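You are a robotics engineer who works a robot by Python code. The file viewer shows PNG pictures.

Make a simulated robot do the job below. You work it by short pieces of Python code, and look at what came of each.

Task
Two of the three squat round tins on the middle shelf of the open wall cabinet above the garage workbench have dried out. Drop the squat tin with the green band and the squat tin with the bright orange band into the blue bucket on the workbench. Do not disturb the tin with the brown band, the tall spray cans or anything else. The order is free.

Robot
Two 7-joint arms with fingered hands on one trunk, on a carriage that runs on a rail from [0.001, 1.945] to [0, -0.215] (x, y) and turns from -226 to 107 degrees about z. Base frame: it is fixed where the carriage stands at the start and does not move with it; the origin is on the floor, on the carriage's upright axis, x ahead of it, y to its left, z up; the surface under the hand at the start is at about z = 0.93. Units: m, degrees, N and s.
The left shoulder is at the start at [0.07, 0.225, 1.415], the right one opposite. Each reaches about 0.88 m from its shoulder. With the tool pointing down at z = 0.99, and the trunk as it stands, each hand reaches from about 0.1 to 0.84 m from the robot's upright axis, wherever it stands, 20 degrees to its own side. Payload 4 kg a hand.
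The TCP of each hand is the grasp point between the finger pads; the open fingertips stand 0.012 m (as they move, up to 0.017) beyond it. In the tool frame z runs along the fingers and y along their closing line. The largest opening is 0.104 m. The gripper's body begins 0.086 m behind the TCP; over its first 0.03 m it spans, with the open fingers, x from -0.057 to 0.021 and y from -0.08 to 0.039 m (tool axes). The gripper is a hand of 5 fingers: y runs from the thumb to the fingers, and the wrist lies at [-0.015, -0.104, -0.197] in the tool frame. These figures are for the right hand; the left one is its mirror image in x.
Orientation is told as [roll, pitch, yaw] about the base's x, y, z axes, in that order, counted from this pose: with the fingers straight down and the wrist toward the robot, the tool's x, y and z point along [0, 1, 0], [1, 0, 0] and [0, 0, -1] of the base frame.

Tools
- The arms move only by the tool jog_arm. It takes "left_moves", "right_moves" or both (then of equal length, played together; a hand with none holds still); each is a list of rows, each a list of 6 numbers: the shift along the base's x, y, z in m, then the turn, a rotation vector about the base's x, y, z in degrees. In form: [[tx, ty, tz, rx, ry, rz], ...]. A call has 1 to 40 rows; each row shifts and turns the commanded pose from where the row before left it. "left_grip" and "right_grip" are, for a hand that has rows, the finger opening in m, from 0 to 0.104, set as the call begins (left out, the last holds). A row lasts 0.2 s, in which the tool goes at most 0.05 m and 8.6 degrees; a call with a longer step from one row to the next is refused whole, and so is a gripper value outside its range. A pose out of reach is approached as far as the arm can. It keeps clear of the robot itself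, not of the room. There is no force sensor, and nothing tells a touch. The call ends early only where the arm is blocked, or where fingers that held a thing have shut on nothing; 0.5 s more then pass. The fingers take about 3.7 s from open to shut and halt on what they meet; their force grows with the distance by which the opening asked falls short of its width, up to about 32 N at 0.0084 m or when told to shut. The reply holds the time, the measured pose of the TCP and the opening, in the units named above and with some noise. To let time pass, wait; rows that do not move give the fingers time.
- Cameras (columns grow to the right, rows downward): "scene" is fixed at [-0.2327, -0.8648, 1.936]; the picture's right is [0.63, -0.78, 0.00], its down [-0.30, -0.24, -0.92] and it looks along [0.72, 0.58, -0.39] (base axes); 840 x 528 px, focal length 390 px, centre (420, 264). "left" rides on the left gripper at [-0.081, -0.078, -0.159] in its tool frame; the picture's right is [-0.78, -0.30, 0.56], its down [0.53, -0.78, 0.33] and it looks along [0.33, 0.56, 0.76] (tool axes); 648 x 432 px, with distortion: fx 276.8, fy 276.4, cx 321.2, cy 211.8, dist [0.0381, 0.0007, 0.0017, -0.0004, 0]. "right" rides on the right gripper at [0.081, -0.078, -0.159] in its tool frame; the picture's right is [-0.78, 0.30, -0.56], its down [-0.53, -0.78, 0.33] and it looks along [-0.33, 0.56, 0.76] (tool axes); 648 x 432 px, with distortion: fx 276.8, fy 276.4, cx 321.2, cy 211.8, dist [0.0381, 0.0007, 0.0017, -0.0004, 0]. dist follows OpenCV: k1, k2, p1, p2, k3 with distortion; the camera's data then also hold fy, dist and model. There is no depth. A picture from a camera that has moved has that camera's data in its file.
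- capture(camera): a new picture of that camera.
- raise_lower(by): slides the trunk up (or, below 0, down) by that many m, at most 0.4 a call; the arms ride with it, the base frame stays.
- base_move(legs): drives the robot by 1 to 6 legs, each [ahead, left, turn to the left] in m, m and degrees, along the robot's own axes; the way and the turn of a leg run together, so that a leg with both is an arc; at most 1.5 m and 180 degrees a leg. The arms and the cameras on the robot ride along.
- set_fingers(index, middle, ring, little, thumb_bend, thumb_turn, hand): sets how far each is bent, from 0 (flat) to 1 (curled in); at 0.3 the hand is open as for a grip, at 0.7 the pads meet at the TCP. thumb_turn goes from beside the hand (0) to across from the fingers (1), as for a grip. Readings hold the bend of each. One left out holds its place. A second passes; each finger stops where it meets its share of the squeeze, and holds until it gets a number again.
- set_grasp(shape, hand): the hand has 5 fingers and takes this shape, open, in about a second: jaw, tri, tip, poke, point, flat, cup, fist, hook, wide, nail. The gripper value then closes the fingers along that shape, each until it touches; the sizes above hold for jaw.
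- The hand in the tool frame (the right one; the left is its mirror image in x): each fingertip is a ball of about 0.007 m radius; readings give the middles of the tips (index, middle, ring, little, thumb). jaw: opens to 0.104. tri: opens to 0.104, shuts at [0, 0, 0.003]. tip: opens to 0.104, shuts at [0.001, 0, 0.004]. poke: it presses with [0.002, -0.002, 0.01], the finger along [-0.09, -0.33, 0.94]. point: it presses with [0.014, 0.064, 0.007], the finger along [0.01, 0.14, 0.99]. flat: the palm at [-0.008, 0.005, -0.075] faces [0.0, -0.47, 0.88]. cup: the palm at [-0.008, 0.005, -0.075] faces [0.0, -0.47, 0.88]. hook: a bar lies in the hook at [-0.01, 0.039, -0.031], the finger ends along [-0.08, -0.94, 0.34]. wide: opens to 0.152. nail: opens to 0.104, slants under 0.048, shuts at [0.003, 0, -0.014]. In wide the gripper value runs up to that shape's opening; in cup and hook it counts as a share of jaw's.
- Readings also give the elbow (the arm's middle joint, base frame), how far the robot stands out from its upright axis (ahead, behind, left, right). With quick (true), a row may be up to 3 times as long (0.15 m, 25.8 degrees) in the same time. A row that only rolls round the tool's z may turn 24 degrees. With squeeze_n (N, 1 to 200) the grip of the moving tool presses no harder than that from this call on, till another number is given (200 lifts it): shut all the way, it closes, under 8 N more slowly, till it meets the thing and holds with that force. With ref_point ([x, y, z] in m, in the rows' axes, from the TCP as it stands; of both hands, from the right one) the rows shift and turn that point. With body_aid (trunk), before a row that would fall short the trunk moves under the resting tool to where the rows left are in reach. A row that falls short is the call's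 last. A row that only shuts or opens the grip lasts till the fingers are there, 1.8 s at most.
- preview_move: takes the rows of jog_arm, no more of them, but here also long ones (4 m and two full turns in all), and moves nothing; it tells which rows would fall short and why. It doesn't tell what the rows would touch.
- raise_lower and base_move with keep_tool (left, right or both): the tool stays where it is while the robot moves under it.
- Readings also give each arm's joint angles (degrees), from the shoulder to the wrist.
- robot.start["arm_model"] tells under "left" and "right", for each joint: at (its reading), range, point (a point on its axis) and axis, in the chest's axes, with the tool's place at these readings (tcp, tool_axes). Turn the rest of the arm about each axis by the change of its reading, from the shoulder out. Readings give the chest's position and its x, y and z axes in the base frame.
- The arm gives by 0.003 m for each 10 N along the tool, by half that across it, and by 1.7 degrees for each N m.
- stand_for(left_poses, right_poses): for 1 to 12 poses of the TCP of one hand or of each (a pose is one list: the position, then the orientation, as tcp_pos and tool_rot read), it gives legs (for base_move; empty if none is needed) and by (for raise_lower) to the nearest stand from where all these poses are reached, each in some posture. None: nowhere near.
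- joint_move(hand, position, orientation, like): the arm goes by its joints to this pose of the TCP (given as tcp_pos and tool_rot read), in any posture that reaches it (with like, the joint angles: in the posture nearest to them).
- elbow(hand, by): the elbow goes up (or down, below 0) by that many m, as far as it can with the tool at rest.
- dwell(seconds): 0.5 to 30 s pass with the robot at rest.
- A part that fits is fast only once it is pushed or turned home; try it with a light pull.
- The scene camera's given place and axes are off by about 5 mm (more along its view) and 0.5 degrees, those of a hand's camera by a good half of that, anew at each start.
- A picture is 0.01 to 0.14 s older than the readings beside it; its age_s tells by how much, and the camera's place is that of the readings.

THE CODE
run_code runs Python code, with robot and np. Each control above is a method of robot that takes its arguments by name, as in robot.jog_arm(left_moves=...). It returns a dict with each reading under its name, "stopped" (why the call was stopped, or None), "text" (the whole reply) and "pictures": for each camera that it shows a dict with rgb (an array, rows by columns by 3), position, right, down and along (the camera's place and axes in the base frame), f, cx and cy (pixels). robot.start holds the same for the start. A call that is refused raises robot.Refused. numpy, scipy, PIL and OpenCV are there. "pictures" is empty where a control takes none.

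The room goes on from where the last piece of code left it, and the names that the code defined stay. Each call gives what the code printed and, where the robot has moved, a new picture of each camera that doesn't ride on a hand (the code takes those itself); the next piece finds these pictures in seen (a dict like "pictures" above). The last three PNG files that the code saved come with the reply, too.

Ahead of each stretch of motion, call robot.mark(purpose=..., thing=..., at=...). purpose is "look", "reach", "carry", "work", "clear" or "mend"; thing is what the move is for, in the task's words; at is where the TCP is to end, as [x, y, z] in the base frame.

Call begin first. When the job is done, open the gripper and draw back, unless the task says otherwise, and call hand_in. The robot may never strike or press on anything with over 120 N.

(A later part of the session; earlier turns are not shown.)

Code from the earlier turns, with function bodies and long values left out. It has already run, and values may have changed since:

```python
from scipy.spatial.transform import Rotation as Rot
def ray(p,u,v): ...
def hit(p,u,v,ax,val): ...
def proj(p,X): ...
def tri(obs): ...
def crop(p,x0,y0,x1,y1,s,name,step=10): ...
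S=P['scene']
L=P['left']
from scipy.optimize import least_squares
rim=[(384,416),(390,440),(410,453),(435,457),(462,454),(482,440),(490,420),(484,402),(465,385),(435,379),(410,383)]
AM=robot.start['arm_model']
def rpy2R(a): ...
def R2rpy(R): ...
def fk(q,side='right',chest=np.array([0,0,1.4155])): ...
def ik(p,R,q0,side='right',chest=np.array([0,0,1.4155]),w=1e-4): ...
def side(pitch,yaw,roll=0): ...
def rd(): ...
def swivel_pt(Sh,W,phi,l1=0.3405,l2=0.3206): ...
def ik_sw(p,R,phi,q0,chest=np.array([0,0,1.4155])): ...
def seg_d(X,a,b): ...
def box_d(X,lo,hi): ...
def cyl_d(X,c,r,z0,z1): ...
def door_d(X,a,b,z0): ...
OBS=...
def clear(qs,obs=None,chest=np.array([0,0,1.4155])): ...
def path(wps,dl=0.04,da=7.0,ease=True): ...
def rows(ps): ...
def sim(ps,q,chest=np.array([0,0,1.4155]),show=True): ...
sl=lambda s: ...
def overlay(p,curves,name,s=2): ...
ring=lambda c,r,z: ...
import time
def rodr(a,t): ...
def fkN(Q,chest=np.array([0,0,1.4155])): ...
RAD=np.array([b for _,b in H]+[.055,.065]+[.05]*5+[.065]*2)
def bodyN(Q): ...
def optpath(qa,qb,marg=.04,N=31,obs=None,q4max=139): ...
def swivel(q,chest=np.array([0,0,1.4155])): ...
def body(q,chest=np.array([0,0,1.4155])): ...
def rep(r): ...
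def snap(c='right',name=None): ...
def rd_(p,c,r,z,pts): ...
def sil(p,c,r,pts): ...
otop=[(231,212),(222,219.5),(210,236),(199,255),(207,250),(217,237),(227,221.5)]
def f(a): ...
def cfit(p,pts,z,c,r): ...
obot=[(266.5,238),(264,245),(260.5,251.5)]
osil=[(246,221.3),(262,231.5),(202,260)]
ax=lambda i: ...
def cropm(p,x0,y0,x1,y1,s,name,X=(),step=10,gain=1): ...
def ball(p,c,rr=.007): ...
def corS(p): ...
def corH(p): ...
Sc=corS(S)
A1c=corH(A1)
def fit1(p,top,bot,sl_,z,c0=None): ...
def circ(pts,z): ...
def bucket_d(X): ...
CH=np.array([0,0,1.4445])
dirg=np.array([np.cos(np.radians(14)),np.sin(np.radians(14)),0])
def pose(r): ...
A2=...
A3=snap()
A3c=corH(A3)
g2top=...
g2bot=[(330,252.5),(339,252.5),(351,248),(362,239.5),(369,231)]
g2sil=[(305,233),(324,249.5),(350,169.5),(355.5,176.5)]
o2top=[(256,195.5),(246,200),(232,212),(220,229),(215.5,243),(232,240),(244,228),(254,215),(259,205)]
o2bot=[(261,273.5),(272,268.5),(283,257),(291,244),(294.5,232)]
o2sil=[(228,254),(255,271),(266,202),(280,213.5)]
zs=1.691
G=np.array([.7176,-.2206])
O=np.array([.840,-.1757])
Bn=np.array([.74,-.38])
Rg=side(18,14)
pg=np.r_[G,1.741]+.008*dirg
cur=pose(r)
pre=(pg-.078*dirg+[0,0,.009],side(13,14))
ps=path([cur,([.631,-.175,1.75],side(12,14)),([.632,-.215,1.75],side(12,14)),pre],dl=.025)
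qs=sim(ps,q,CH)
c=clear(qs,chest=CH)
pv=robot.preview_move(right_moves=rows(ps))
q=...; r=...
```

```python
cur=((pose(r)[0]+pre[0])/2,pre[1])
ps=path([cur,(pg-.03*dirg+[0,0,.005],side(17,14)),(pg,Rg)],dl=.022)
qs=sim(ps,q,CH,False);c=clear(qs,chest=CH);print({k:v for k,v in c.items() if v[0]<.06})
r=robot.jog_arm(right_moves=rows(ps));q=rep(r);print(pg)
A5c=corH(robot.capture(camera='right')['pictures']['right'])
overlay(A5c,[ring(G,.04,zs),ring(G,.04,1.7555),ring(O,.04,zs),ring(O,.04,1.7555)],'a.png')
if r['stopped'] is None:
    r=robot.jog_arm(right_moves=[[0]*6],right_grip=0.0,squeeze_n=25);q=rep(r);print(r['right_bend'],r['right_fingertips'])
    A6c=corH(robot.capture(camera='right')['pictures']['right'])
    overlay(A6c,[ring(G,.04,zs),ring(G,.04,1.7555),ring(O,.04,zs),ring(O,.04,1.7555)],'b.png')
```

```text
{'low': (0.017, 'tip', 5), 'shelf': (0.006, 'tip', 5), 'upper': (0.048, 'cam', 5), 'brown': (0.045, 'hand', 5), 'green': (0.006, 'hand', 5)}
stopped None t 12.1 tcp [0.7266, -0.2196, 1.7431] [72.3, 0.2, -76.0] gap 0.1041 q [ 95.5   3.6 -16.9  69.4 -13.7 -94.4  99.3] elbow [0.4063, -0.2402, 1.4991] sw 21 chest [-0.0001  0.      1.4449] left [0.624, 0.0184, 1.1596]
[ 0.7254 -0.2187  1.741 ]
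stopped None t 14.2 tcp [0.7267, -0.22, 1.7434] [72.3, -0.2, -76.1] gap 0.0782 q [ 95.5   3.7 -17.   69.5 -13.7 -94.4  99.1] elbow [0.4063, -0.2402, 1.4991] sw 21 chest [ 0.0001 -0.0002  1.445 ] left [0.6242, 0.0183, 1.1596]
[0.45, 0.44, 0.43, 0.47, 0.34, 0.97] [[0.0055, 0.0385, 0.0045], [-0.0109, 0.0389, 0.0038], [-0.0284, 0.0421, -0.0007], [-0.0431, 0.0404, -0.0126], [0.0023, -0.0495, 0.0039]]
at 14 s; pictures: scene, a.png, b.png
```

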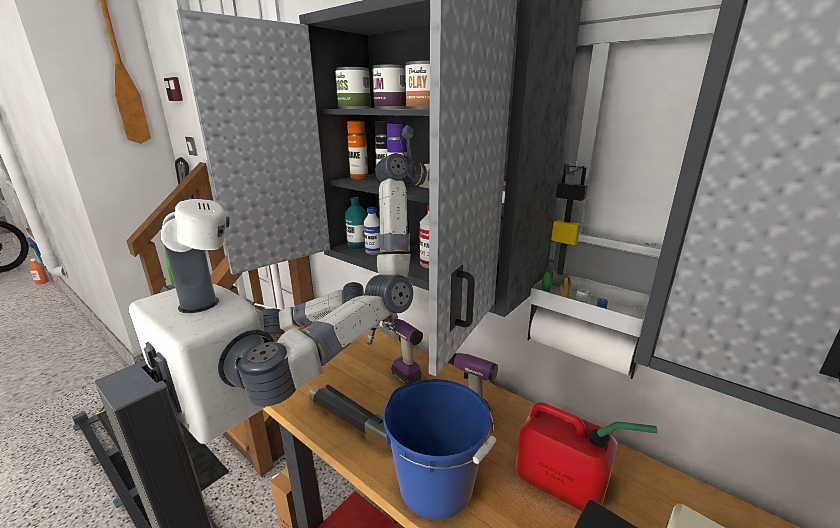

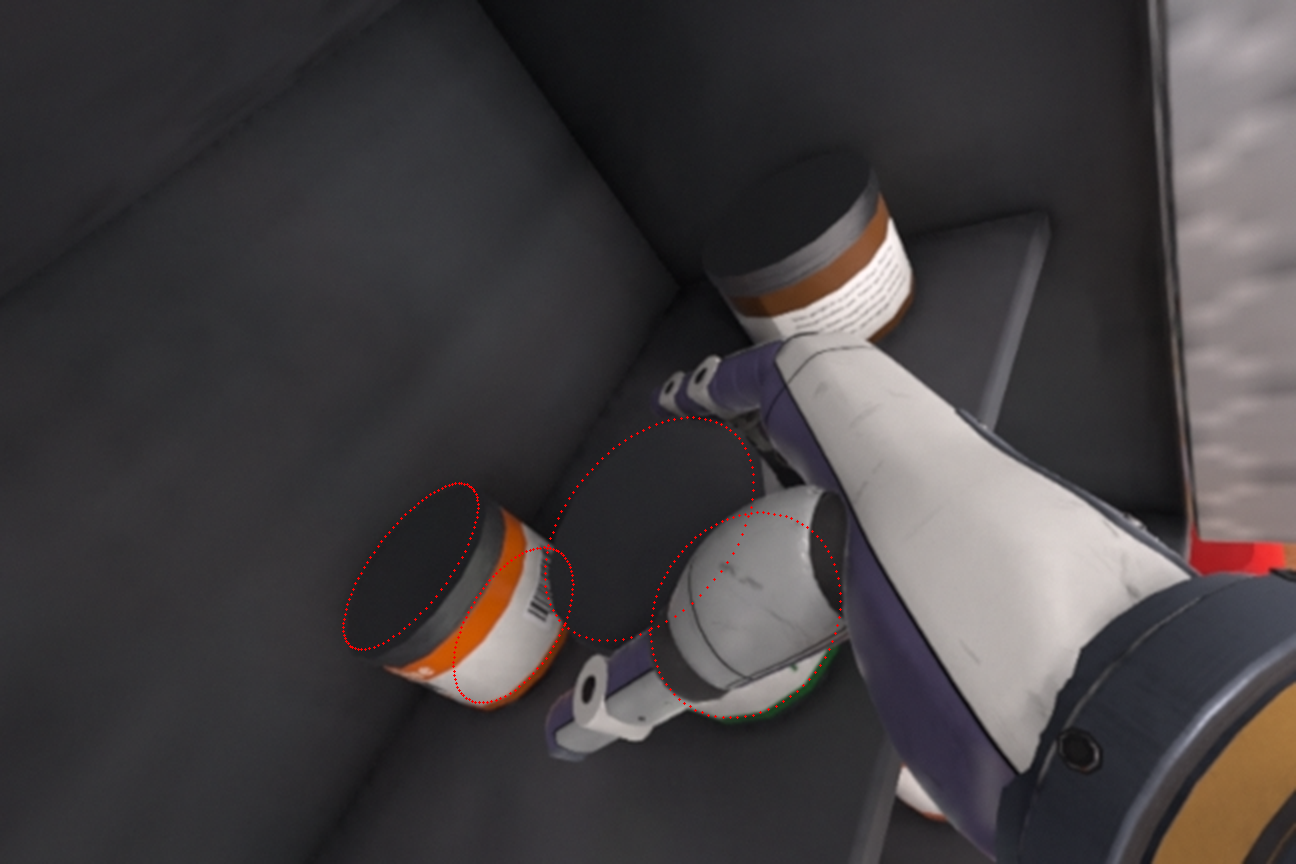

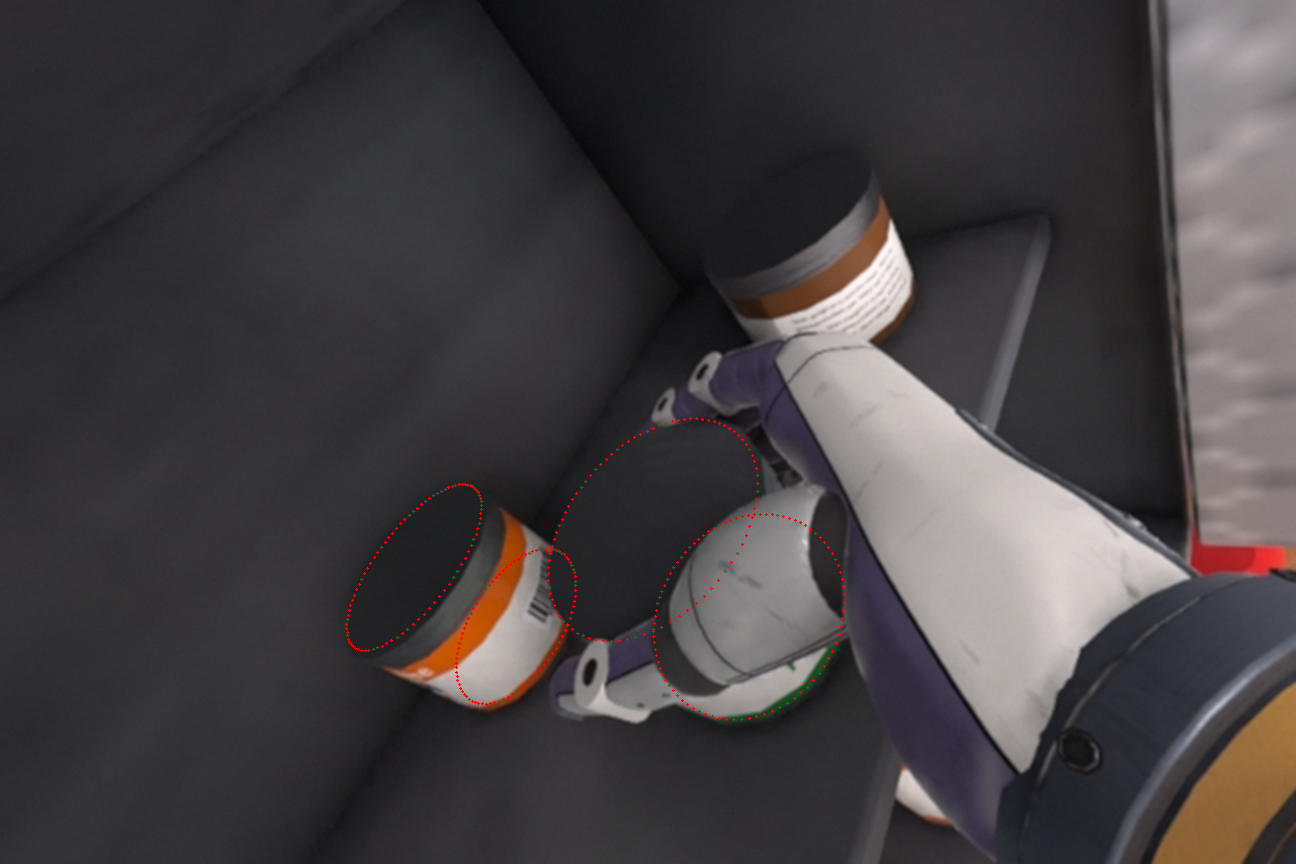

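```python
cmd=(np.array([.7267,-.2198,1.7432]),Rg)
tin_t=Rg.T@(np.r_[G+[0,.002],zs+.032]-cmd[0]);print(tin_t)
tinpts=np.r_[ring(G+[0,.002],.04,zs)[::6],ring(G+[0,.002],.04,1.756)[::6]];tinpts=(tinpts-cmd[0])@Rg
OB2={k:v for k,v in OBS.items() if k!='green'}
def tinclear(ps,obs):
    out={}
    for i,(p,R) in enumerate(ps):
        X=p+tinpts@R.T
        for k,f in obs.items():
            d=f(X).min()
            if k not in out or d<out[k][0]:out[k]=(round(float(d),3),i)
    return out
res=[]
for pit in (45,55,65):
  for yaw in (-10,10,30):
    for x,y in ((.42,-.385),(.44,-.385),(.44,-.37)):
      for z in (1.12,1.15):
        R=side(pit,yaw);o=[]
        for phi in (15,35):
            qq,E,W,e=ik_sw(np.array([x,y,z]),R,phi,np.array([0,18,7,135,-19,-100,87.]),CH);c=clear([qq],OB2,CH);k=min(c,key=lambda k:c[k][0]);o.append((c[k][0],k,c[k][1],round(qq[3]),round(qq[5])))
        if o[0][3]<142 and min(o[0][0],o[1][0])>.012: print(pit,yaw,x,y,z,o,tinclear([(np.array([x,y,z]),R)],OB2)['bucket'])
```

```text
[-0.0219 -0.0034 -0.0019]
55 -10 0.42 -0.385 1.15 [(0.021, 'bucket', 'hand', 136, -105), (0.021, 'bucket', 'hand', 136, -113)] (0.049, 0)
55 -10 0.44 -0.385 1.15 [(0.025, 'bucket', 'hand', 133, -105), (0.025, 'bucket', 'hand', 133, -113)] (0.053, 0)
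55 -10 0.44 -0.37 1.15 [(0.019, 'bucket', 'tip', 133, -107), (0.019, 'bucket', 'tip', 133, -115)] (0.042, 0)
55 10 0.42 -0.385 1.15 [(0.022, 'bucket', 'hand', 140, -89), (0.022, 'bucket', 'hand', 140, -92)] (0.053, 0)
55 10 0.44 -0.385 1.15 [(0.029, 'bucket', 'hand', 137, -89), (0.029, 'bucket', 'hand', 137, -93)] (0.055, 0)
55 10 0.44 -0.37 1.15 [(0.025, 'bucket', 'hand', 138, -91), (0.025, 'bucket', 'hand', 138, -95)] (0.045, 0)
55 30 0.42 -0.385 1.15 [(0.023, 'bucket', 'hand', 139, -81), (0.023, 'bucket', 'hand', 139, -77)] (0.057, 0)
55 30 0.44 -0.385 1.15 [(0.033, 'bucket', 'hand', 136, -81), (0.033, 'bucket', 'hand', 136, -77)] (0.057, 0)
55 30 0.44 -0.37 1.15 [(0.031, 'bucket', 'hand', 137, -81), (0.031, 'bucket', 'hand', 137, -78)] (0.048, 0)
65 -10 0.42 -0.385 1.15 [(0.027, 'bucket', 'fore', 133, -115), (0.022, 'bucket', 'fore', 133, -122)] (0.048, 0)
65 -10 0.44 -0.385 1.15 [(0.014, 'bucket', 'fore', 129, -115), (0.013, 'bucket', 'fore', 129, -122)] (0.052, 0)
65 10 0.42 -0.385 1.12 [(0.014, 'bucket', 'hand', 135, -96), (0.014, 'bucket', 'hand', 135, -100)] (0.05, 0)
65 10 0.42 -0.385 1.15 [(0.039, 'bucket', 'hand', 138, -102), (0.039, 'bucket', 'hand', 138, -106)] (0.052, 0)
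65 10 0.44 -0.385 1.12 [(0.018, 'bucket', 'fore', 132, -96), (0.02, 'bucket', 'fore', 132, -100)] (0.053, 0)
65 10 0.44 -0.385 1.15 [(0.03, 'bucket', 'fore', 134, -102), (0.035, 'bucket', 'fore', 134, -106)] (0.056, 0)
65 10 0.44 -0.37 1.12 [(0.016, 'bucket', 'hand', 132, -98), (0.016, 'bucket', 'hand', 132, -102)] (0.042, 0)
65 10 0.44 -0.37 1.15 [(0.025, 'bucket', 'tip', 135, -104), (0.025, 'bucket', 'tip', 135, -108)] (0.045, 0)
65 30 0.42 -0.385 1.12 [(0.017, 'bucket', 'hand', 135, -86), (0.017, 'bucket', 'hand', 135, -84)] (0.053, 0)
65 30 0.42 -0.385 1.15 [(0.037, 'bucket', 'hand', 138, -93), (0.037, 'bucket', 'hand', 138, -90)] (0.056, 0)
65 30 0.44 -0.385 1.12 [(0.024, 'bucket', 'fore', 133, -86), (0.03, 'bucket', 'hand', 133, -85)] (0.056, 0)
65 30 0.44 -0.385 1.15 [(0.034, 'bucket', 'fore', 135, -93), (0.036, 'bucket', 'hand', 135, -91)] (0.058, 0)
65 30 0.44 -0.37 1.12 [(0.025, 'bucket', 'hand', 134, -87), (0.025, 'bucket', 'hand', 134, -86)] (0.046, 0)
65 30 0.44 -0.37 1.15 [(0.034, 'bucket', 'tip', 136, -93), (0.034, 'bucket', 'tip', 136, -92)] (0.048, 0)
at 14 s; pictures: none, as the robot has not moved
```

```python
rel=(np.array([.432,-.385,1.14]),side(65,25))
def carry_wps(start):
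    return [start,(start[0]+[-.008,0,.018],Rg),([.655,-.225,1.762],side(14,15)),([.585,-.225,1.735],side(8,17)),([.565,-.215,1.64],side(8,19)),
     ([.545,-.2,1.5],side(16,21)),([.52,-.215,1.37],side(30,23)),([.485,-.285,1.29],side(45,25)),([.447,-.368,1.245],side(56,25)),rel]
ps=path(carry_wps(cmd),dl=.038,da=6)
qs=sim(ps,q,CH);c=clear(qs[1:],OB2,CH);print({k:v for k,v in c.items() if v[0]<.07});print({k:v for k,v in tinclear(ps[1:],OB2).items() if v[0]<.07})
print(robot.preview_move(right_moves=rows(ps))['text'])
```

```text
0 [ 0.727 -0.22   1.743] [ 96.   4. -17.  69. -14. -95.  99.] 0.0 [ 0.406 -0.241  1.498]
2 [ 0.679 -0.224  1.762] [  95.    5.  -16.   79.  -13. -101.   97.] 0.0 [ 0.406 -0.249  1.496]
4 [ 0.605 -0.225  1.749] [  89.    7.  -14.  100.  -13. -110.   96.] 0.0 [ 0.408 -0.261  1.458]
6 [ 0.572 -0.22   1.687] [  78.    8.  -14.  116.  -13. -114.   97.] 0.0 [ 0.404 -0.269  1.395]
8 [ 0.561 -0.212  1.612] [  66.    9.  -15.  127.  -14. -113.   99.] 0.0 [ 0.385 -0.275  1.324]
10 [ 0.551 -0.202  1.538] [  55.   11.  -17.  134.  -15. -113.  100.] 0.0 [ 0.355 -0.282  1.268]
12 [ 0.539 -0.201  1.463] [  44.   13.  -19.  139.  -15. -112.  101.] 0.0 [ 0.314 -0.297  1.218]
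14 [ 0.525 -0.211  1.39 ] [  33.   17.  -18.  142.  -13. -111.  100.] 0.0 [ 0.264 -0.319  1.181]
16 [ 0.504 -0.243  1.326] [  23.   23.  -13.  144.   -6. -110.   96.] 0.002 [ 0.213 -0.351  1.162]
18 [ 0.479 -0.298  1.282] [  14.   29.   -1.  144.    5. -108.   91.] 0.0042 [ 0.161 -0.39   1.161]
20 [ 0.451 -0.362  1.253] [   3.   34.   13.  144.   14. -105.   84.] 0.0 [ 0.102 -0.417  1.165]
22 [ 0.435 -0.383  1.183] [ -8.  33.  13. 140.  10. -97.  81.] 0.0 [ 0.049 -0.415  1.163]
24 [ 0.432 -0.385  1.14 ] [-12.  32.  11. 136.   6. -92.  82.] 0.0 [ 0.028 -0.408  1.16 ]
{'bucket': (-0.055, 'elbow', 12), 'cab': (0.053, 'tip', 11), 'low': (0.037, 'tip', 1), 'shelf': (0.026, 'tip', 1), 'upper': (0.048, 'cam', 0), 'brown': (0.051, 'hand', 0)}
{'bucket': (0.03, 17), 'cab': (0.046, 10), 'low': (0.028, 3), 'shelf': (0.011, 3), 'orange': (0.06, 0)}
right hand would fall short: row 17, 18, 19, 20 (row 17: joint 4 at its end (1 is at the shoulder); short by 0.039 m and 5.0 degrees; another posture of the arm reaches the last pose; with body_aid the robot looks for a place from which the rows are in reach)
right fingertips at the last pose, as now bent (base frame): [[0.455, -0.417, 1.138], [0.441, -0.424, 1.131], [0.426, -0.433, 1.127], [0.409, -0.439, 1.132], [0.414, -0.338, 1.136]]
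at 14 s; pictures: scene
```

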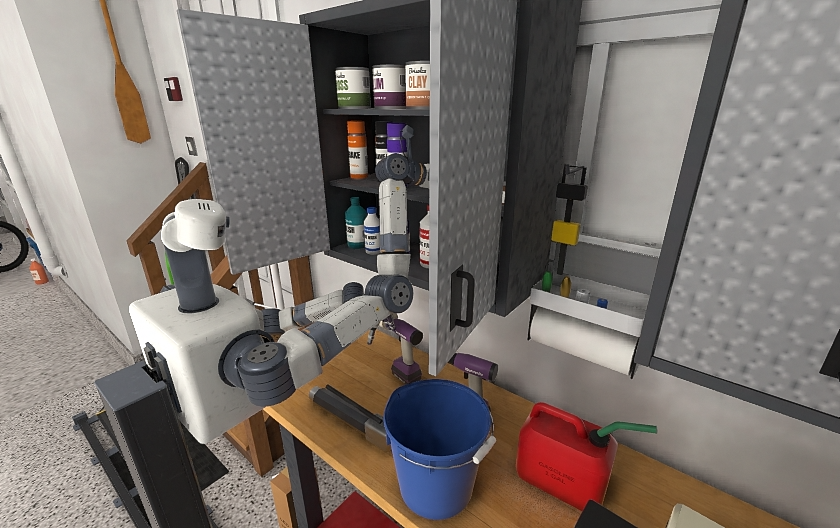

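```python
AXS=np.array([np.array(a)/np.linalg.norm(a) for a in AM['right']['axis']]);PTS=np.array(AM['right']['point']);AT=np.array(AM['right']['at'])
TA=np.array(AM['right']['tool_axes']).T;TA=Rot.from_matrix(TA).as_matrix()
def fkJ(Q,chest):
    N=len(Q);R=np.tile(np.eye(3),(N,1,1));t=np.zeros((N,3));pts=[];axs=[]
    for i in range(7):
        p=PTS[i];pts.append(R@p+t+chest);axs.append(R@AXS[i]);Ri=rodr(AXS[i],np.radians(Q[:,i]-AT[i]))
        t=t+np.einsum('nij,nj->ni',R,p-Ri@p);R=R@Ri
    P_=R@np.array(AM['right']['tcp'])+t+chest;pts=np.stack(pts,1);axs=np.stack(axs,1)
    J=np.concatenate([np.cross(axs,P_[:,None]-pts),axs],2).transpose(0,2,1)
    return P_,R@TA,J
def track(Pp,RR,q,chest):
    B,N=Pp.shape[:2];Q=np.tile(q,(B,1)).astype(float);out=[]
    for i in range(N):
        for _ in range(2):
            p,R,J=fkJ(Q,chest);D=RR[:,i]@R.transpose(0,2,1)
            e=np.c_[Pp[:,i]-p,.5*np.stack([D[:,2,1]-D[:,1,2],D[:,0,2]-D[:,2,0],D[:,1,0]-D[:,0,1]],1)]
            Q=Q+np.degrees((J.transpose(0,2,1)@np.linalg.solve(J@J.transpose(0,2,1)+1e-6*np.eye(6),e[...,None]))[...,0])
        out.append(Q)
    return np.stack(out,1)
trunk=lambda X:box_d(X,[-.12,-.13,1.14],[.13,.13,1.53])-.025
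def optcart(ps0,q,obs,marg,fix0=0,fix1=0,tin=None,K=4,nfev=40,q4max=139):
    P0=np.array([p for p,_ in ps0]);RR0=np.array([R for _,R in ps0]);N=len(ps0)
    s=np.clip((np.arange(N)-fix0)/(N-1-fix0-fix1),0,1);Bm=np.stack([np.sin(k*np.pi*s) for k in range(1,K+1)],1)
    def mk(A):
        D=np.einsum('nk,bkj->bnj',Bm,A.reshape(len(A),K,6))
        return P0+D[...,:3]*.1,Rot.from_rotvec(D[...,3:].reshape(-1,3)*.5).as_matrix().reshape(len(A),N,3,3)@RR0
    free=((np.arange(N)>fix0)&(np.arange(N)<N-1-fix1)).astype(float)
    def F(A):
        B=len(A);Pp,RR=mk(A);Q=track(Pp,RR,q,CH);X=bodyN(Q.reshape(-1,7))[0]+(CH-[0,0,1.4155])
        res=[np.diff(Pp,axis=1),.15*np.diff(RR,axis=1),3*np.diff(Pp,2,axis=1),.4*np.diff(RR,2,axis=1),.1*np.radians(np.diff(Q,axis=1))]
        if tin is not None: T=Pp[:,:,None]+np.einsum('bnij,kj->bnki',RR,tin)
        for k,g in obs.items():
            d=(g(X.reshape(-1,3)).reshape(B,N,-1)-RAD);m=marg.get(k,.04)
            res.append(4*free*np.maximum(m-d[...,:15].min(2),0));res.append(4*np.maximum(m-d[...,15:21].min(2),0))
            if tin is not None: res.append(4*free*np.maximum(m-g(T.reshape(-1,3)).reshape(B,N,-1).min(2),0))
        res+=[.02*np.maximum(Q[...,3]-q4max,0),.02*np.maximum(-110-Q[...,5],0),.02*np.maximum(-14-Q[...,1],0)]
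        return np.concatenate([x.reshape(B,-1) for x in res],1)
    def jac(a):
        Y=F(np.r_[[a],a+1e-4*np.eye(len(a))]);return ((Y[1:]-Y[0])/1e-4).T
    a=least_squares(lambda a:F(a[None])[0],np.zeros(6*K),jac=jac,max_nfev=nfev).x
    Pp,RR=mk(a[None]);return list(zip(Pp[0],RR[0]))
Bs=side(0,0)
def show(ps,q,obs,tin=False):
    Q=track(np.array([[p for p,_ in ps]]),np.array([[R for _,R in ps]]),q,CH)[0]
    for i in list(range(0,len(ps)-1,2))+[len(ps)-1]:
        print(i,ps[i][0].round(3),Rot.from_matrix(ps[i][1]@Bs.T).as_euler('xyz',degrees=True).round(0),Q[i].round(0),fk(Q[i],'right',CH)[2][3].round(3))
    print({k:v for k,v in clear(Q[1:],obs,CH).items() if v[0]<.07})
    X=bodyN(Q)[0][:,15:21]+(CH-[0,0,1.4155]);print('elbow/fore: trunk',(trunk(X.reshape(-1,3)).reshape(len(Q),-1)-RAD[15:21]).min().round(3),'bucket',(bucket_d(X.reshape(-1,3)).reshape(len(Q),-1)-RAD[15:21]).min().round(3))
    if tin: print('tin',{k:v for k,v in tinclear(ps[1:],obs).items() if v[0]<.07})
    return Q
print('trunk corners',hit(Sc,208,452,1,-.15),hit(Sc,240,428,1,-.15),hit(Sc,259,322,1,-.15))
t0=time.time()
w=[cmd,(cmd[0]+[-.01,0,.02],Rg),([.655,-.222,1.77],side(14,14))]+carry_wps(cmd)[3:]
ps0=path(w,dl=.028,da=5)
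pso=optcart(ps0,q,{**OB2,'trunk':trunk},{'trunk':.015,'bucket':.042,'shelf':.022,'low':.035,'cab':.035},fix0=2,tin=tinpts)
print(time.time()-t0);Q=show(pso,q,OB2,True)
print(robot.preview_move(right_moves=rows(pso))['text'])
```

```text
trunk corners [-0.0471 -0.15    1.2797] [ 0.0232 -0.15    1.2892] [ 0.1079 -0.15    1.516 ]
2.1699273586273193
0 [ 0.727 -0.22   1.743] [ 0. 18. 14.] [ 96.   4. -17.  69. -14. -95.  99.] [ 0.406 -0.241  1.498]
2 [ 0.696 -0.22   1.767] [-0. 17. 14.] [ 98.   4. -16.  72. -13. -99.  97.] [ 0.404 -0.242  1.51 ]
4 [ 0.648 -0.222  1.776] [ 2. 13. 19.] [  95.    5.  -13.   85.  -10. -104.   96.] [ 0.406 -0.251  1.495]
6 [ 0.602 -0.222  1.76 ] [ 5.  6. 26.] [  89.    5.   -6.  100.   -5. -108.   96.] [ 0.409 -0.255  1.46 ]
8 [ 0.58  -0.216  1.72 ] [10.  2. 34.] [  81.    3.   -0.  111.    0. -110.   98.] [ 0.409 -0.244  1.413]
10 [ 0.567 -0.208  1.676] [17. -5. 39.] [  72.   -1.    6.  121.    4. -109.  102.] [ 0.4   -0.222  1.361]
12 [ 0.554 -0.203  1.632] [ 23. -11.  43.] [  64.   -6.   11.  128.    9. -108.  104.] [ 0.382 -0.196  1.312]
14 [ 0.545 -0.202  1.586] [ 28. -14.  46.] [  55.   -9.   16.  133.   13. -106.  105.] [ 0.358 -0.176  1.269]
16 [ 0.54  -0.209  1.536] [ 31. -15.  46.] [  47.  -11.   20.  137.   18. -104.  103.] [ 0.327 -0.166  1.229]
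18 [ 0.538 -0.222  1.482] [ 32. -12.  45.] [  38.  -11.   23.  139.   21. -100.   99.] [ 0.292 -0.166  1.193]
20 [ 0.537 -0.236  1.426] [30. -6. 44.] [ 30. -10.  25. 139.  23. -96.  93.] [ 0.252 -0.173  1.161]
22 [ 0.529 -0.258  1.374] [27.  1. 43.] [ 22.  -7.  27. 139.  24. -94.  86.] [ 0.215 -0.191  1.138]
24 [ 0.517 -0.288  1.331] [23. 10. 42.] [ 16.  -3.  30. 139.  26. -92.  80.] [ 0.183 -0.217  1.123]
26 [ 0.496 -0.322  1.298] [19. 19. 40.] [ 12.   2.  32. 139.  27. -93.  74.] [ 0.156 -0.248  1.116]
28 [ 0.471 -0.359  1.266] [16. 31. 38.] [  7.   8.  35. 139.  26. -95.  69.] [ 0.127 -0.282  1.114]
30 [ 0.451 -0.372  1.208] [12. 45. 36.] [ -1.  10.  30. 139.  18. -93.  63.] [ 0.083 -0.292  1.111]
32 [ 0.437 -0.381  1.154] [ 6. 59. 30.] [ -6.  11.  23. 137.   4. -91.  61.] [ 0.053 -0.297  1.112]
33 [ 0.432 -0.385  1.14 ] [ 0. 65. 25.] [ -7.  12.  19. 136.  -2. -92.  60.] [ 0.05  -0.303  1.114]
{'bucket': (0.035, 'fore', 32), 'rdoor': (0.039, 'wrist', 27), 'cab': (0.032, 'tip', 18), 'low': (0.034, 'tip', 0), 'shelf': (0.023, 'tip', 7), 'upper': (0.044, 'cam', 0), 'brown': (0.049, 'hand', 0)}
elbow/fore: trunk 0.012 bucket 0.035
tin {'bucket': (0.04, 26), 'cab': (0.054, 19), 'low': (0.026, 0), 'shelf': (0.015, 0), 'orange': (0.055, 0)}
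every row is in reach
right fingertips at the last pose, as now bent (base frame): [[0.455, -0.417, 1.138], [0.441, -0.424, 1.131], [0.426, -0.433, 1.128], [0.409, -0.439, 1.132], [0.414, -0.337, 1.137]]
at 14 s; pictures: scene
```

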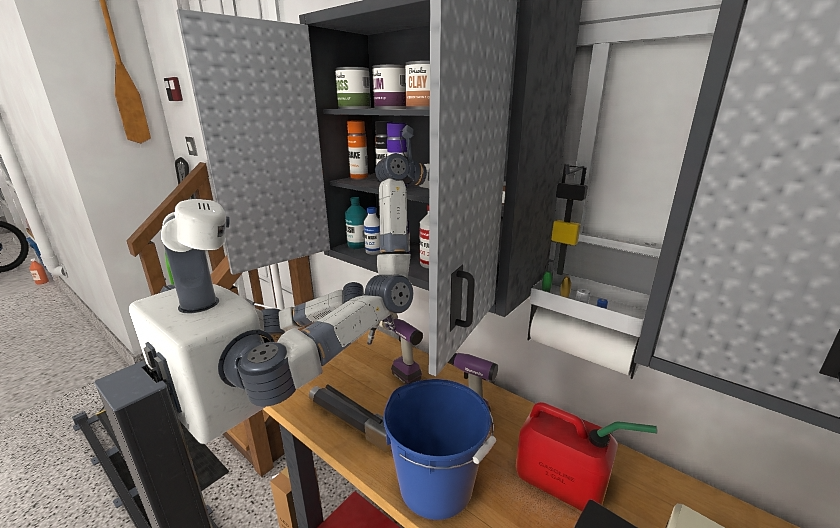

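```python
RW=rows(pso);print(max(np.linalg.norm(x[:3]) for x in RW),max(np.linalg.norm(x[3:]) for x in RW))
robot.mark(purpose='carry',thing='squat tin with the green band',at=[float(x) for x in rel[0]])
r=robot.jog_arm(right_moves=RW[:15]);q=rep(r);print(Q[15].round(1))
Ee=fk(Q[15],'right',CH)[2][3]
if r['stopped'] is None and np.linalg.norm(Ee-r['right_elbow'])<.015 and r['right_finger_gap']>.07:
    r=robot.jog_arm(right_moves=RW[15:]);q=rep(r);print(Q[-1].round(1))
A7=snap()
carry1=pso
```

```text
0.03178013269509432 7.307480701379482
stopped None t 17.8 tcp [0.5359, -0.1967, 1.5652] [107.2, 28.7, -35.7] gap 0.0778 q [ 46.1  12.6   6.3 135.8  28.2 -95.6 128.2] elbow [0.3211, -0.3017, 1.2288] sw 4 chest [-0.004   0.0061  1.4458] left [0.6213, 0.0241, 1.1604]
[  51.2  -10.4   18.   135.4   15.7 -105.3  104.4]
at 18 s; pictures: scene, right.png
```

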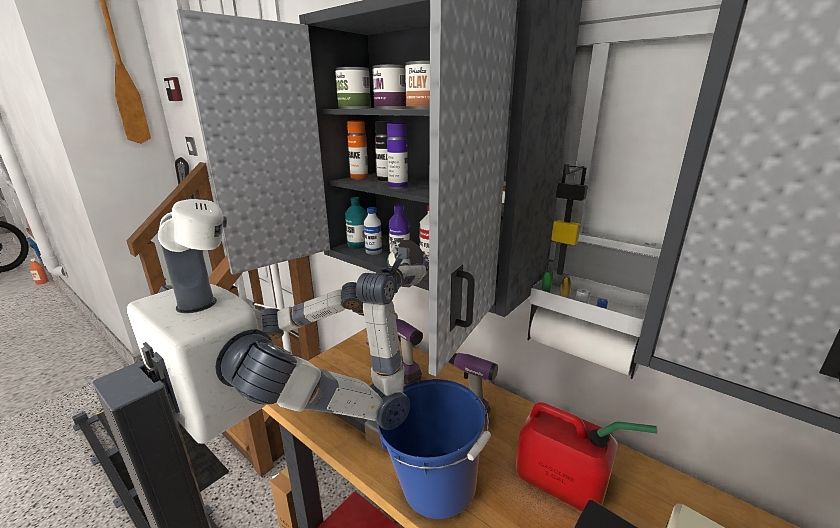

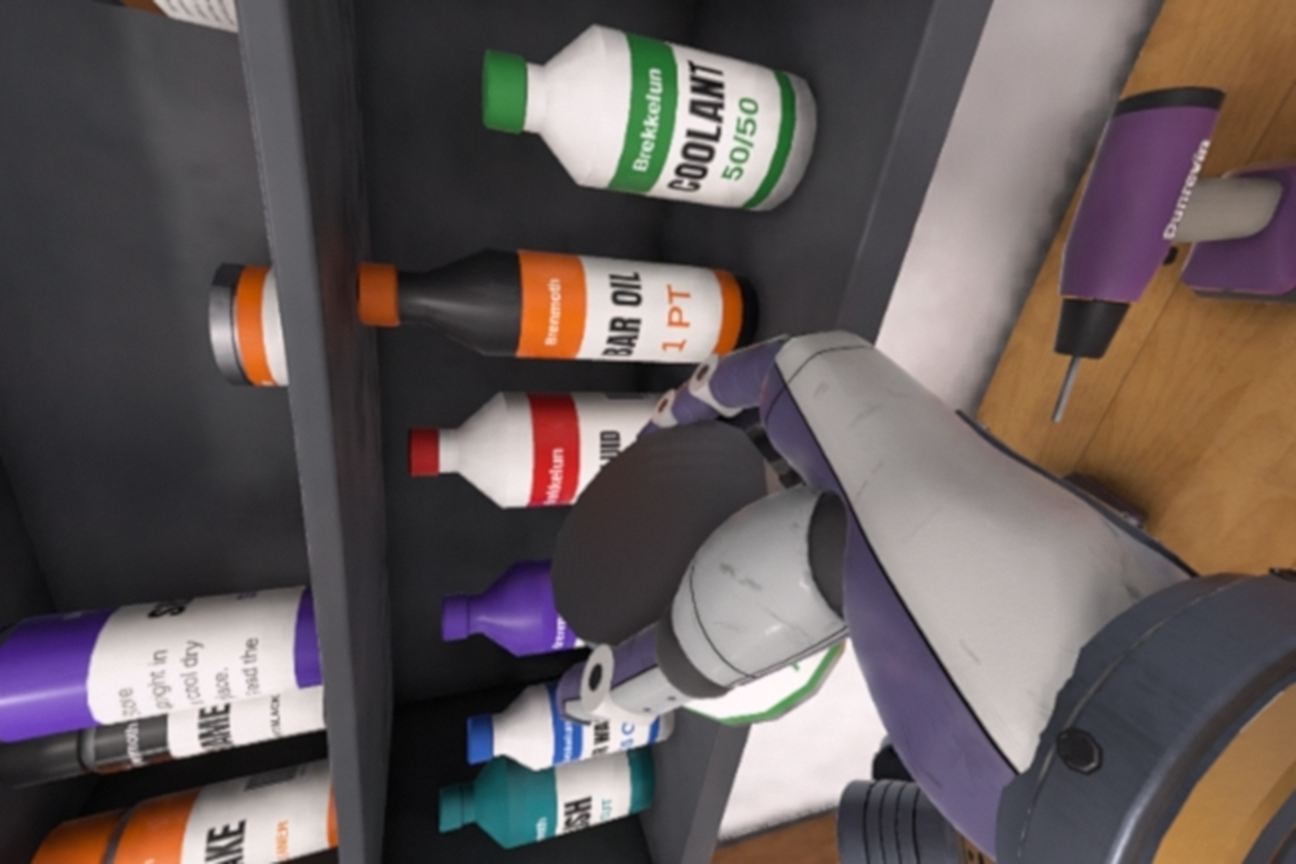

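```python
print(r['text'])
S2=seen['scene']
crop(S2,350,350,510,528,6,'a.png');crop(S,350,350,510,528,6,'b.png')
print(pso[15][0],R2rpy(pso[15][1]))
print(fk(q,'right',np.array(r['chest position']))[2][[1,3,5]], fk(Q[15],'right',CH)[2][[1,3,5]], swivel(Q[15],CH))
for i in range(0,16): print(i,round(swivel(Q[i],CH)),end='; ')
up=[[0,0,.008,0,0,0],[0,0,.012,0,0,0],[0.002,0,.02,0,0,0],[0.002,0,.02,0,0,0]]
print(robot.preview_move(right_moves=up)['text'])
```

```text
time: 17.8
left_tcp_pos: [0.6213, 0.0241, 1.1604]
left_tool_rot: [-0.3, -0.2, 0.0]
left_finger_gap: 0.1037
left_shape: jaw
left_bend: [0.3, 0.3, 0.3, 0.3, 0.3, 0.97]
left_fingertips: [[-0.0054, 0.0582, 0.0033], [0.0112, 0.0594, 0.0041], [0.0279, 0.0598, 0.0007], [0.0431, 0.0573, -0.019], [-0.0001, -0.0593, 0.0029]]
left_joint angles: [51.0, 10.7, -50.8, 89.4, 17.5, -90.2, 49.5]
left_elbow: [0.3405, 0.2728, 1.2428]
right_tcp_pos: [0.5359, -0.1967, 1.5652]
right_tool_rot: [107.2, 28.7, -35.7]
right_finger_gap: 0.0778
right_shape: jaw
right_bend: [0.46, 0.45, 0.43, 0.46, 0.34, 0.99]
right_fingertips: [[0.0051, 0.0389, 0.0037], [-0.0109, 0.0389, 0.0038], [-0.0284, 0.0421, -0.0007], [-0.0427, 0.0419, -0.0122], [-0.0014, -0.0514, 0.0033]]
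right_joint angles: [46.1, 12.6, 6.3, 135.8, 28.2, -95.6, 128.2]
right_elbow: [0.3211, -0.3017, 1.2288]
right joints allow a turn about the tool's z of: [50.0, -360.0]
trunk travel left (down, up): [-0.939, 0.001]
robot x, y, heading: [-0.001, 0.0022, 0.2]
stands out: [0.697, 0.228, 2.165, 0.435]
chest position: [-0.004, 0.0061, 1.4458]
chest axes: [[1.0, 0.0003, 0.0033], [-0.0003, 1.0, -0.0046], [-0.0033, 0.0046, 1.0]]
[ 0.5419 -0.2045  1.5612] [106.9113  29.1404 -35.5893]
[[ 0.066  -0.2189  1.4458]
 [ 0.3185 -0.2952  1.2304]
 [ 0.3265 -0.2736  1.5502]] [[ 0.07   -0.225   1.4445]
 [ 0.3433 -0.1698  1.249 ]
 [ 0.332  -0.281   1.5494]] -21.99685306926033
0 21; 1 21; 2 21; 3 19; 4 17; 5 14; 6 10; 7 5; 8 1; 9 -3; 10 -7; 11 -11; 12 -15; 13 -18; 14 -20; 15 -22; every row is in reach
right fingertips at the last pose, as now bent (base frame): [[0.577, -0.223, 1.607], [0.574, -0.216, 1.593], [0.569, -0.211, 1.577], [0.557, -0.211, 1.562], [0.512, -0.174, 1.646]]
at 18 s; pictures: scene, a.png, b.png
```

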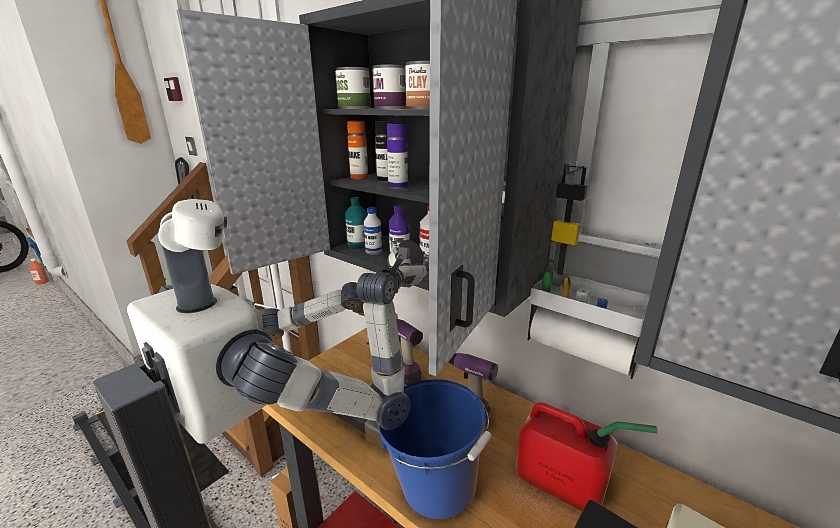

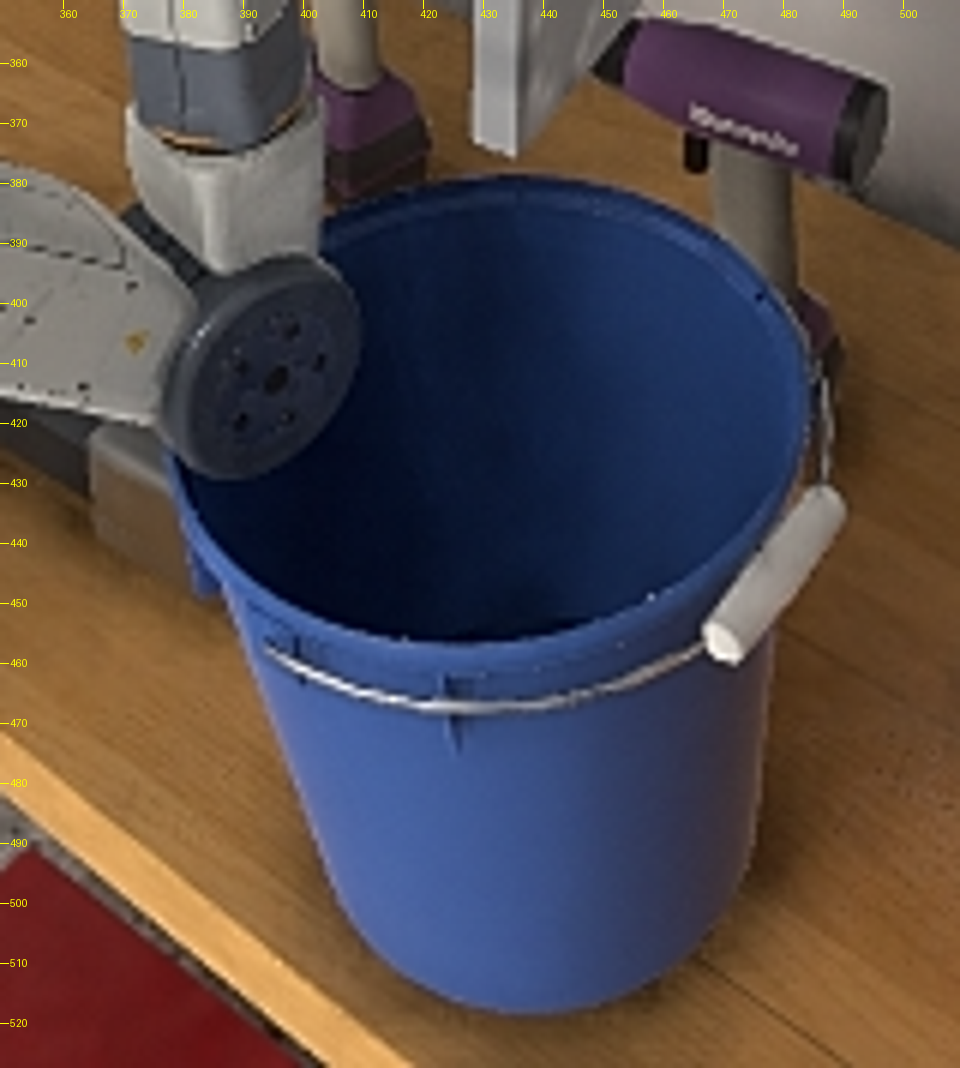

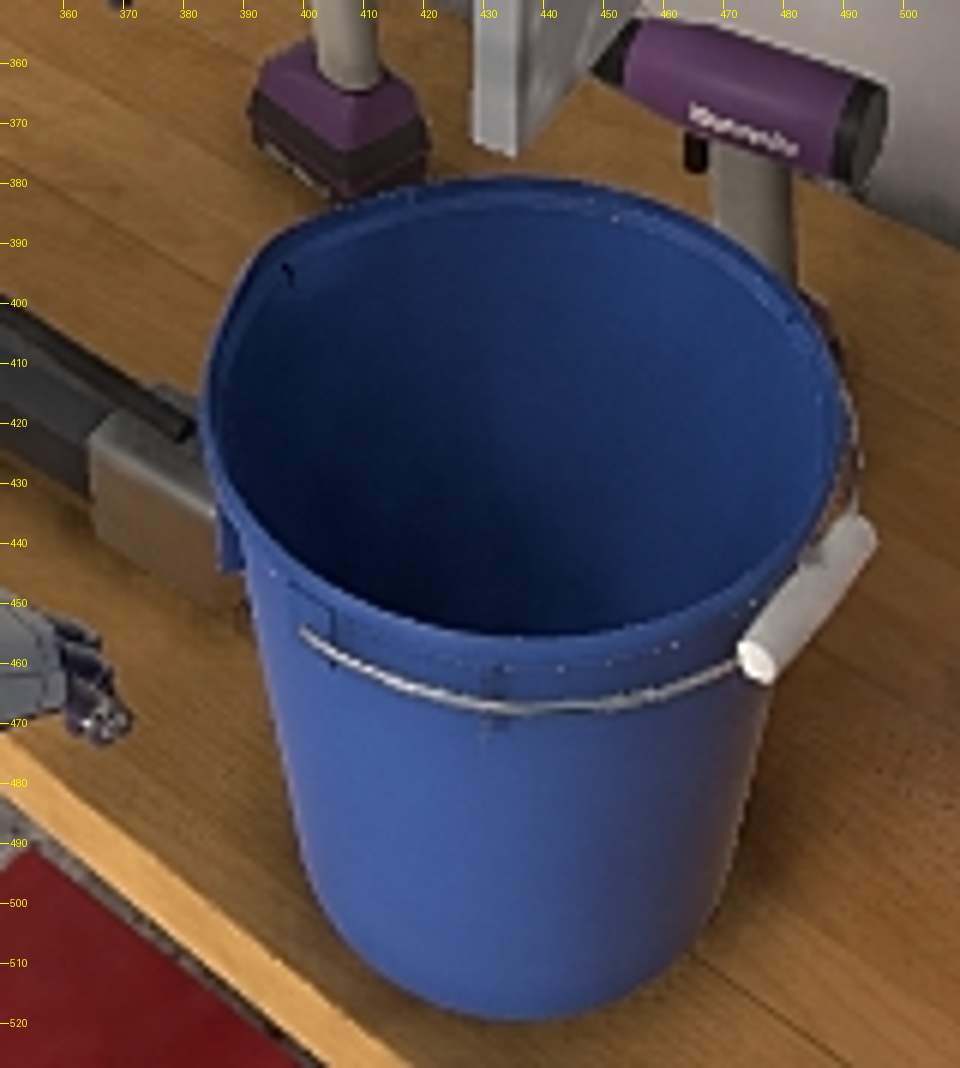

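```python
ps=path([pso[15],pso[14],pso[13]],dl=.013,da=3)
robot.mark(purpose='mend',thing='blue bucket',at=[float(x) for x in pso[13][0]])
r=robot.jog_arm(right_moves=rows(ps));q=rep(r);print(pso[13][0],r['chest axes'])
S3=robot.capture(camera='scene')['pictures']['scene']
crop(S3,350,350,510,528,6,'a.png')
```

```text
stopped None t 19.7 tcp [0.5484, -0.2008, 1.6094] [104.1, 25.6, -39.2] gap 0.0762 q [  56.7   14.3    2.1  131.1   25.8 -100.2  127.9] elbow [0.3566, -0.3081, 1.2796] sw 7 chest [ 0.0002 -0.      1.445 ] left [0.625, 0.019, 1.1605]
[ 0.549  -0.2013  1.6091] [[1.0, 0.0, 0.0], [0.0, 1.0, -0.0002], [0.0, 0.0002, 1.0]]
at 20 s; pictures: scene, a.png
```

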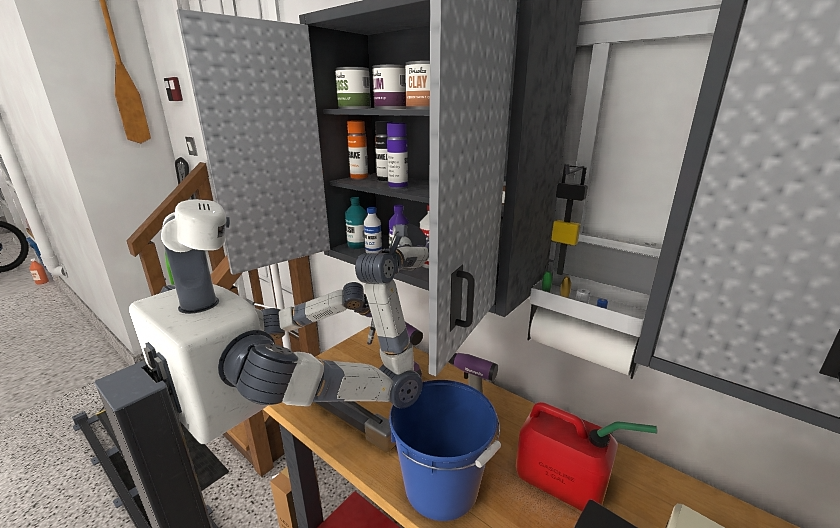

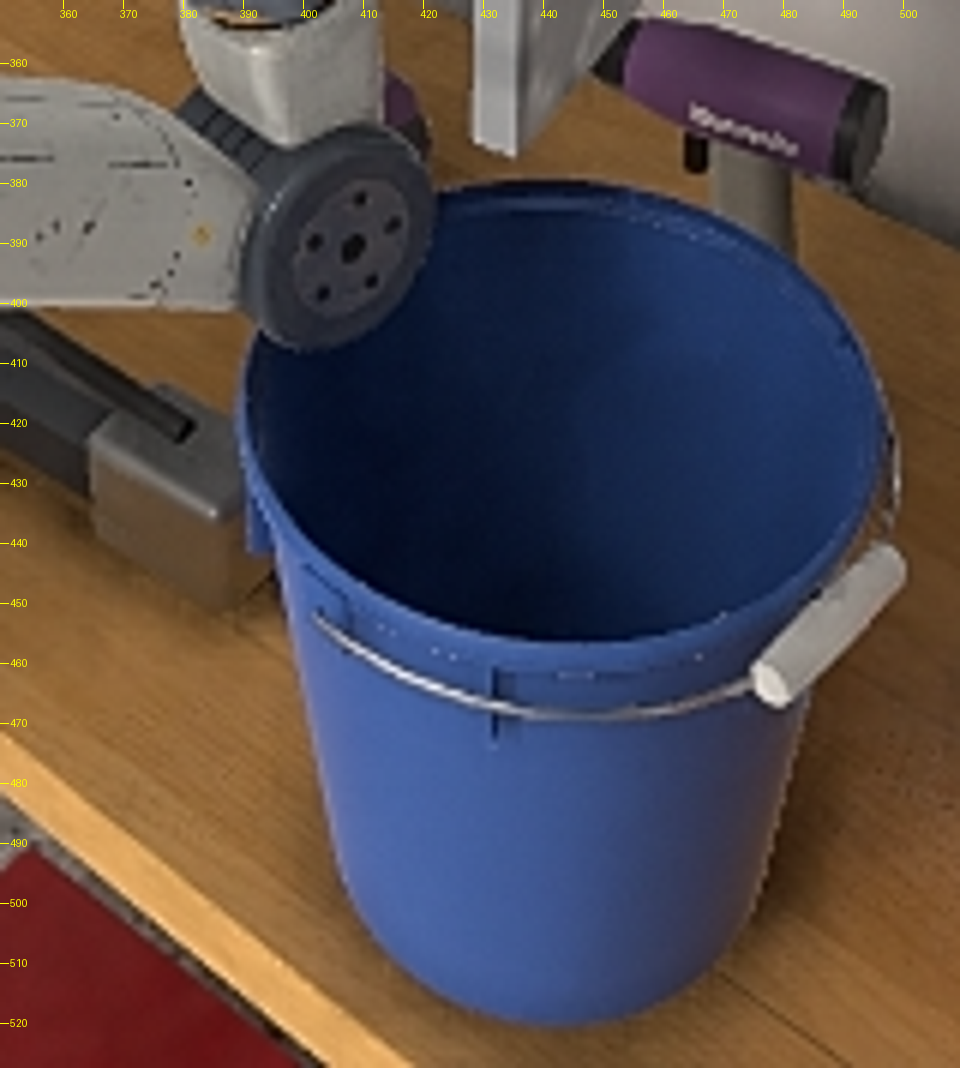

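```python
rim2=[(389,418),(395,440),(415,453),(443,457.5),(468,454),(488,441),(496.5,421),(490,402),(470,385.5),(441,379.5)]
bot2=[(409,503),(418,513),(431,518.5),(443,520),(460,516),(472,506)]
print(circ(bot2,.93),circ(rim2,1.187),circ(rim,1.187))
print('left door',hit(Sc,231,274,2,1.43),hit(Sc,329,249,2,1.43))
print('drill1 disc',tri([(L,212,150),(Sc,390,309.5)]),'rear',tri([(L,377,47),(Sc,419,330)]),'logo D',tri([(L,302,177),(Sc,395.5,332)]))
Lp=snap('left')
crop(S3,215,230,440,400,6,'a.png')
A8=snap('right')
```

```text
(array([ 0.4195, -0.4083,  0.1076]), np.float64(0.0012011697730099635)) (array([ 0.4204, -0.4058,  0.1407]), np.float64(0.005055741985167755)) (array([ 0.4124, -0.3934,  0.1404]), np.float64(0.004215575149398937))
left door [0.2822 0.3434 1.43  ] [0.6322 0.2826 1.43  ]
drill1 disc (array([0.6988, 0.0343, 1.2159]), [array([-16.2,  -3.3]), array([0.7, 2.4])]) rear (array([ 0.7178, -0.0868,  1.1727]), [array([-1.6, -2.1]), array([-0.1,  0.4])]) logo D (array([0.6946, 0.0079, 1.141 ]), [array([0.6, 1.4]), array([ 0.2, -0.3])])
at 20 s; pictures: left.png, a.png, right.png
```

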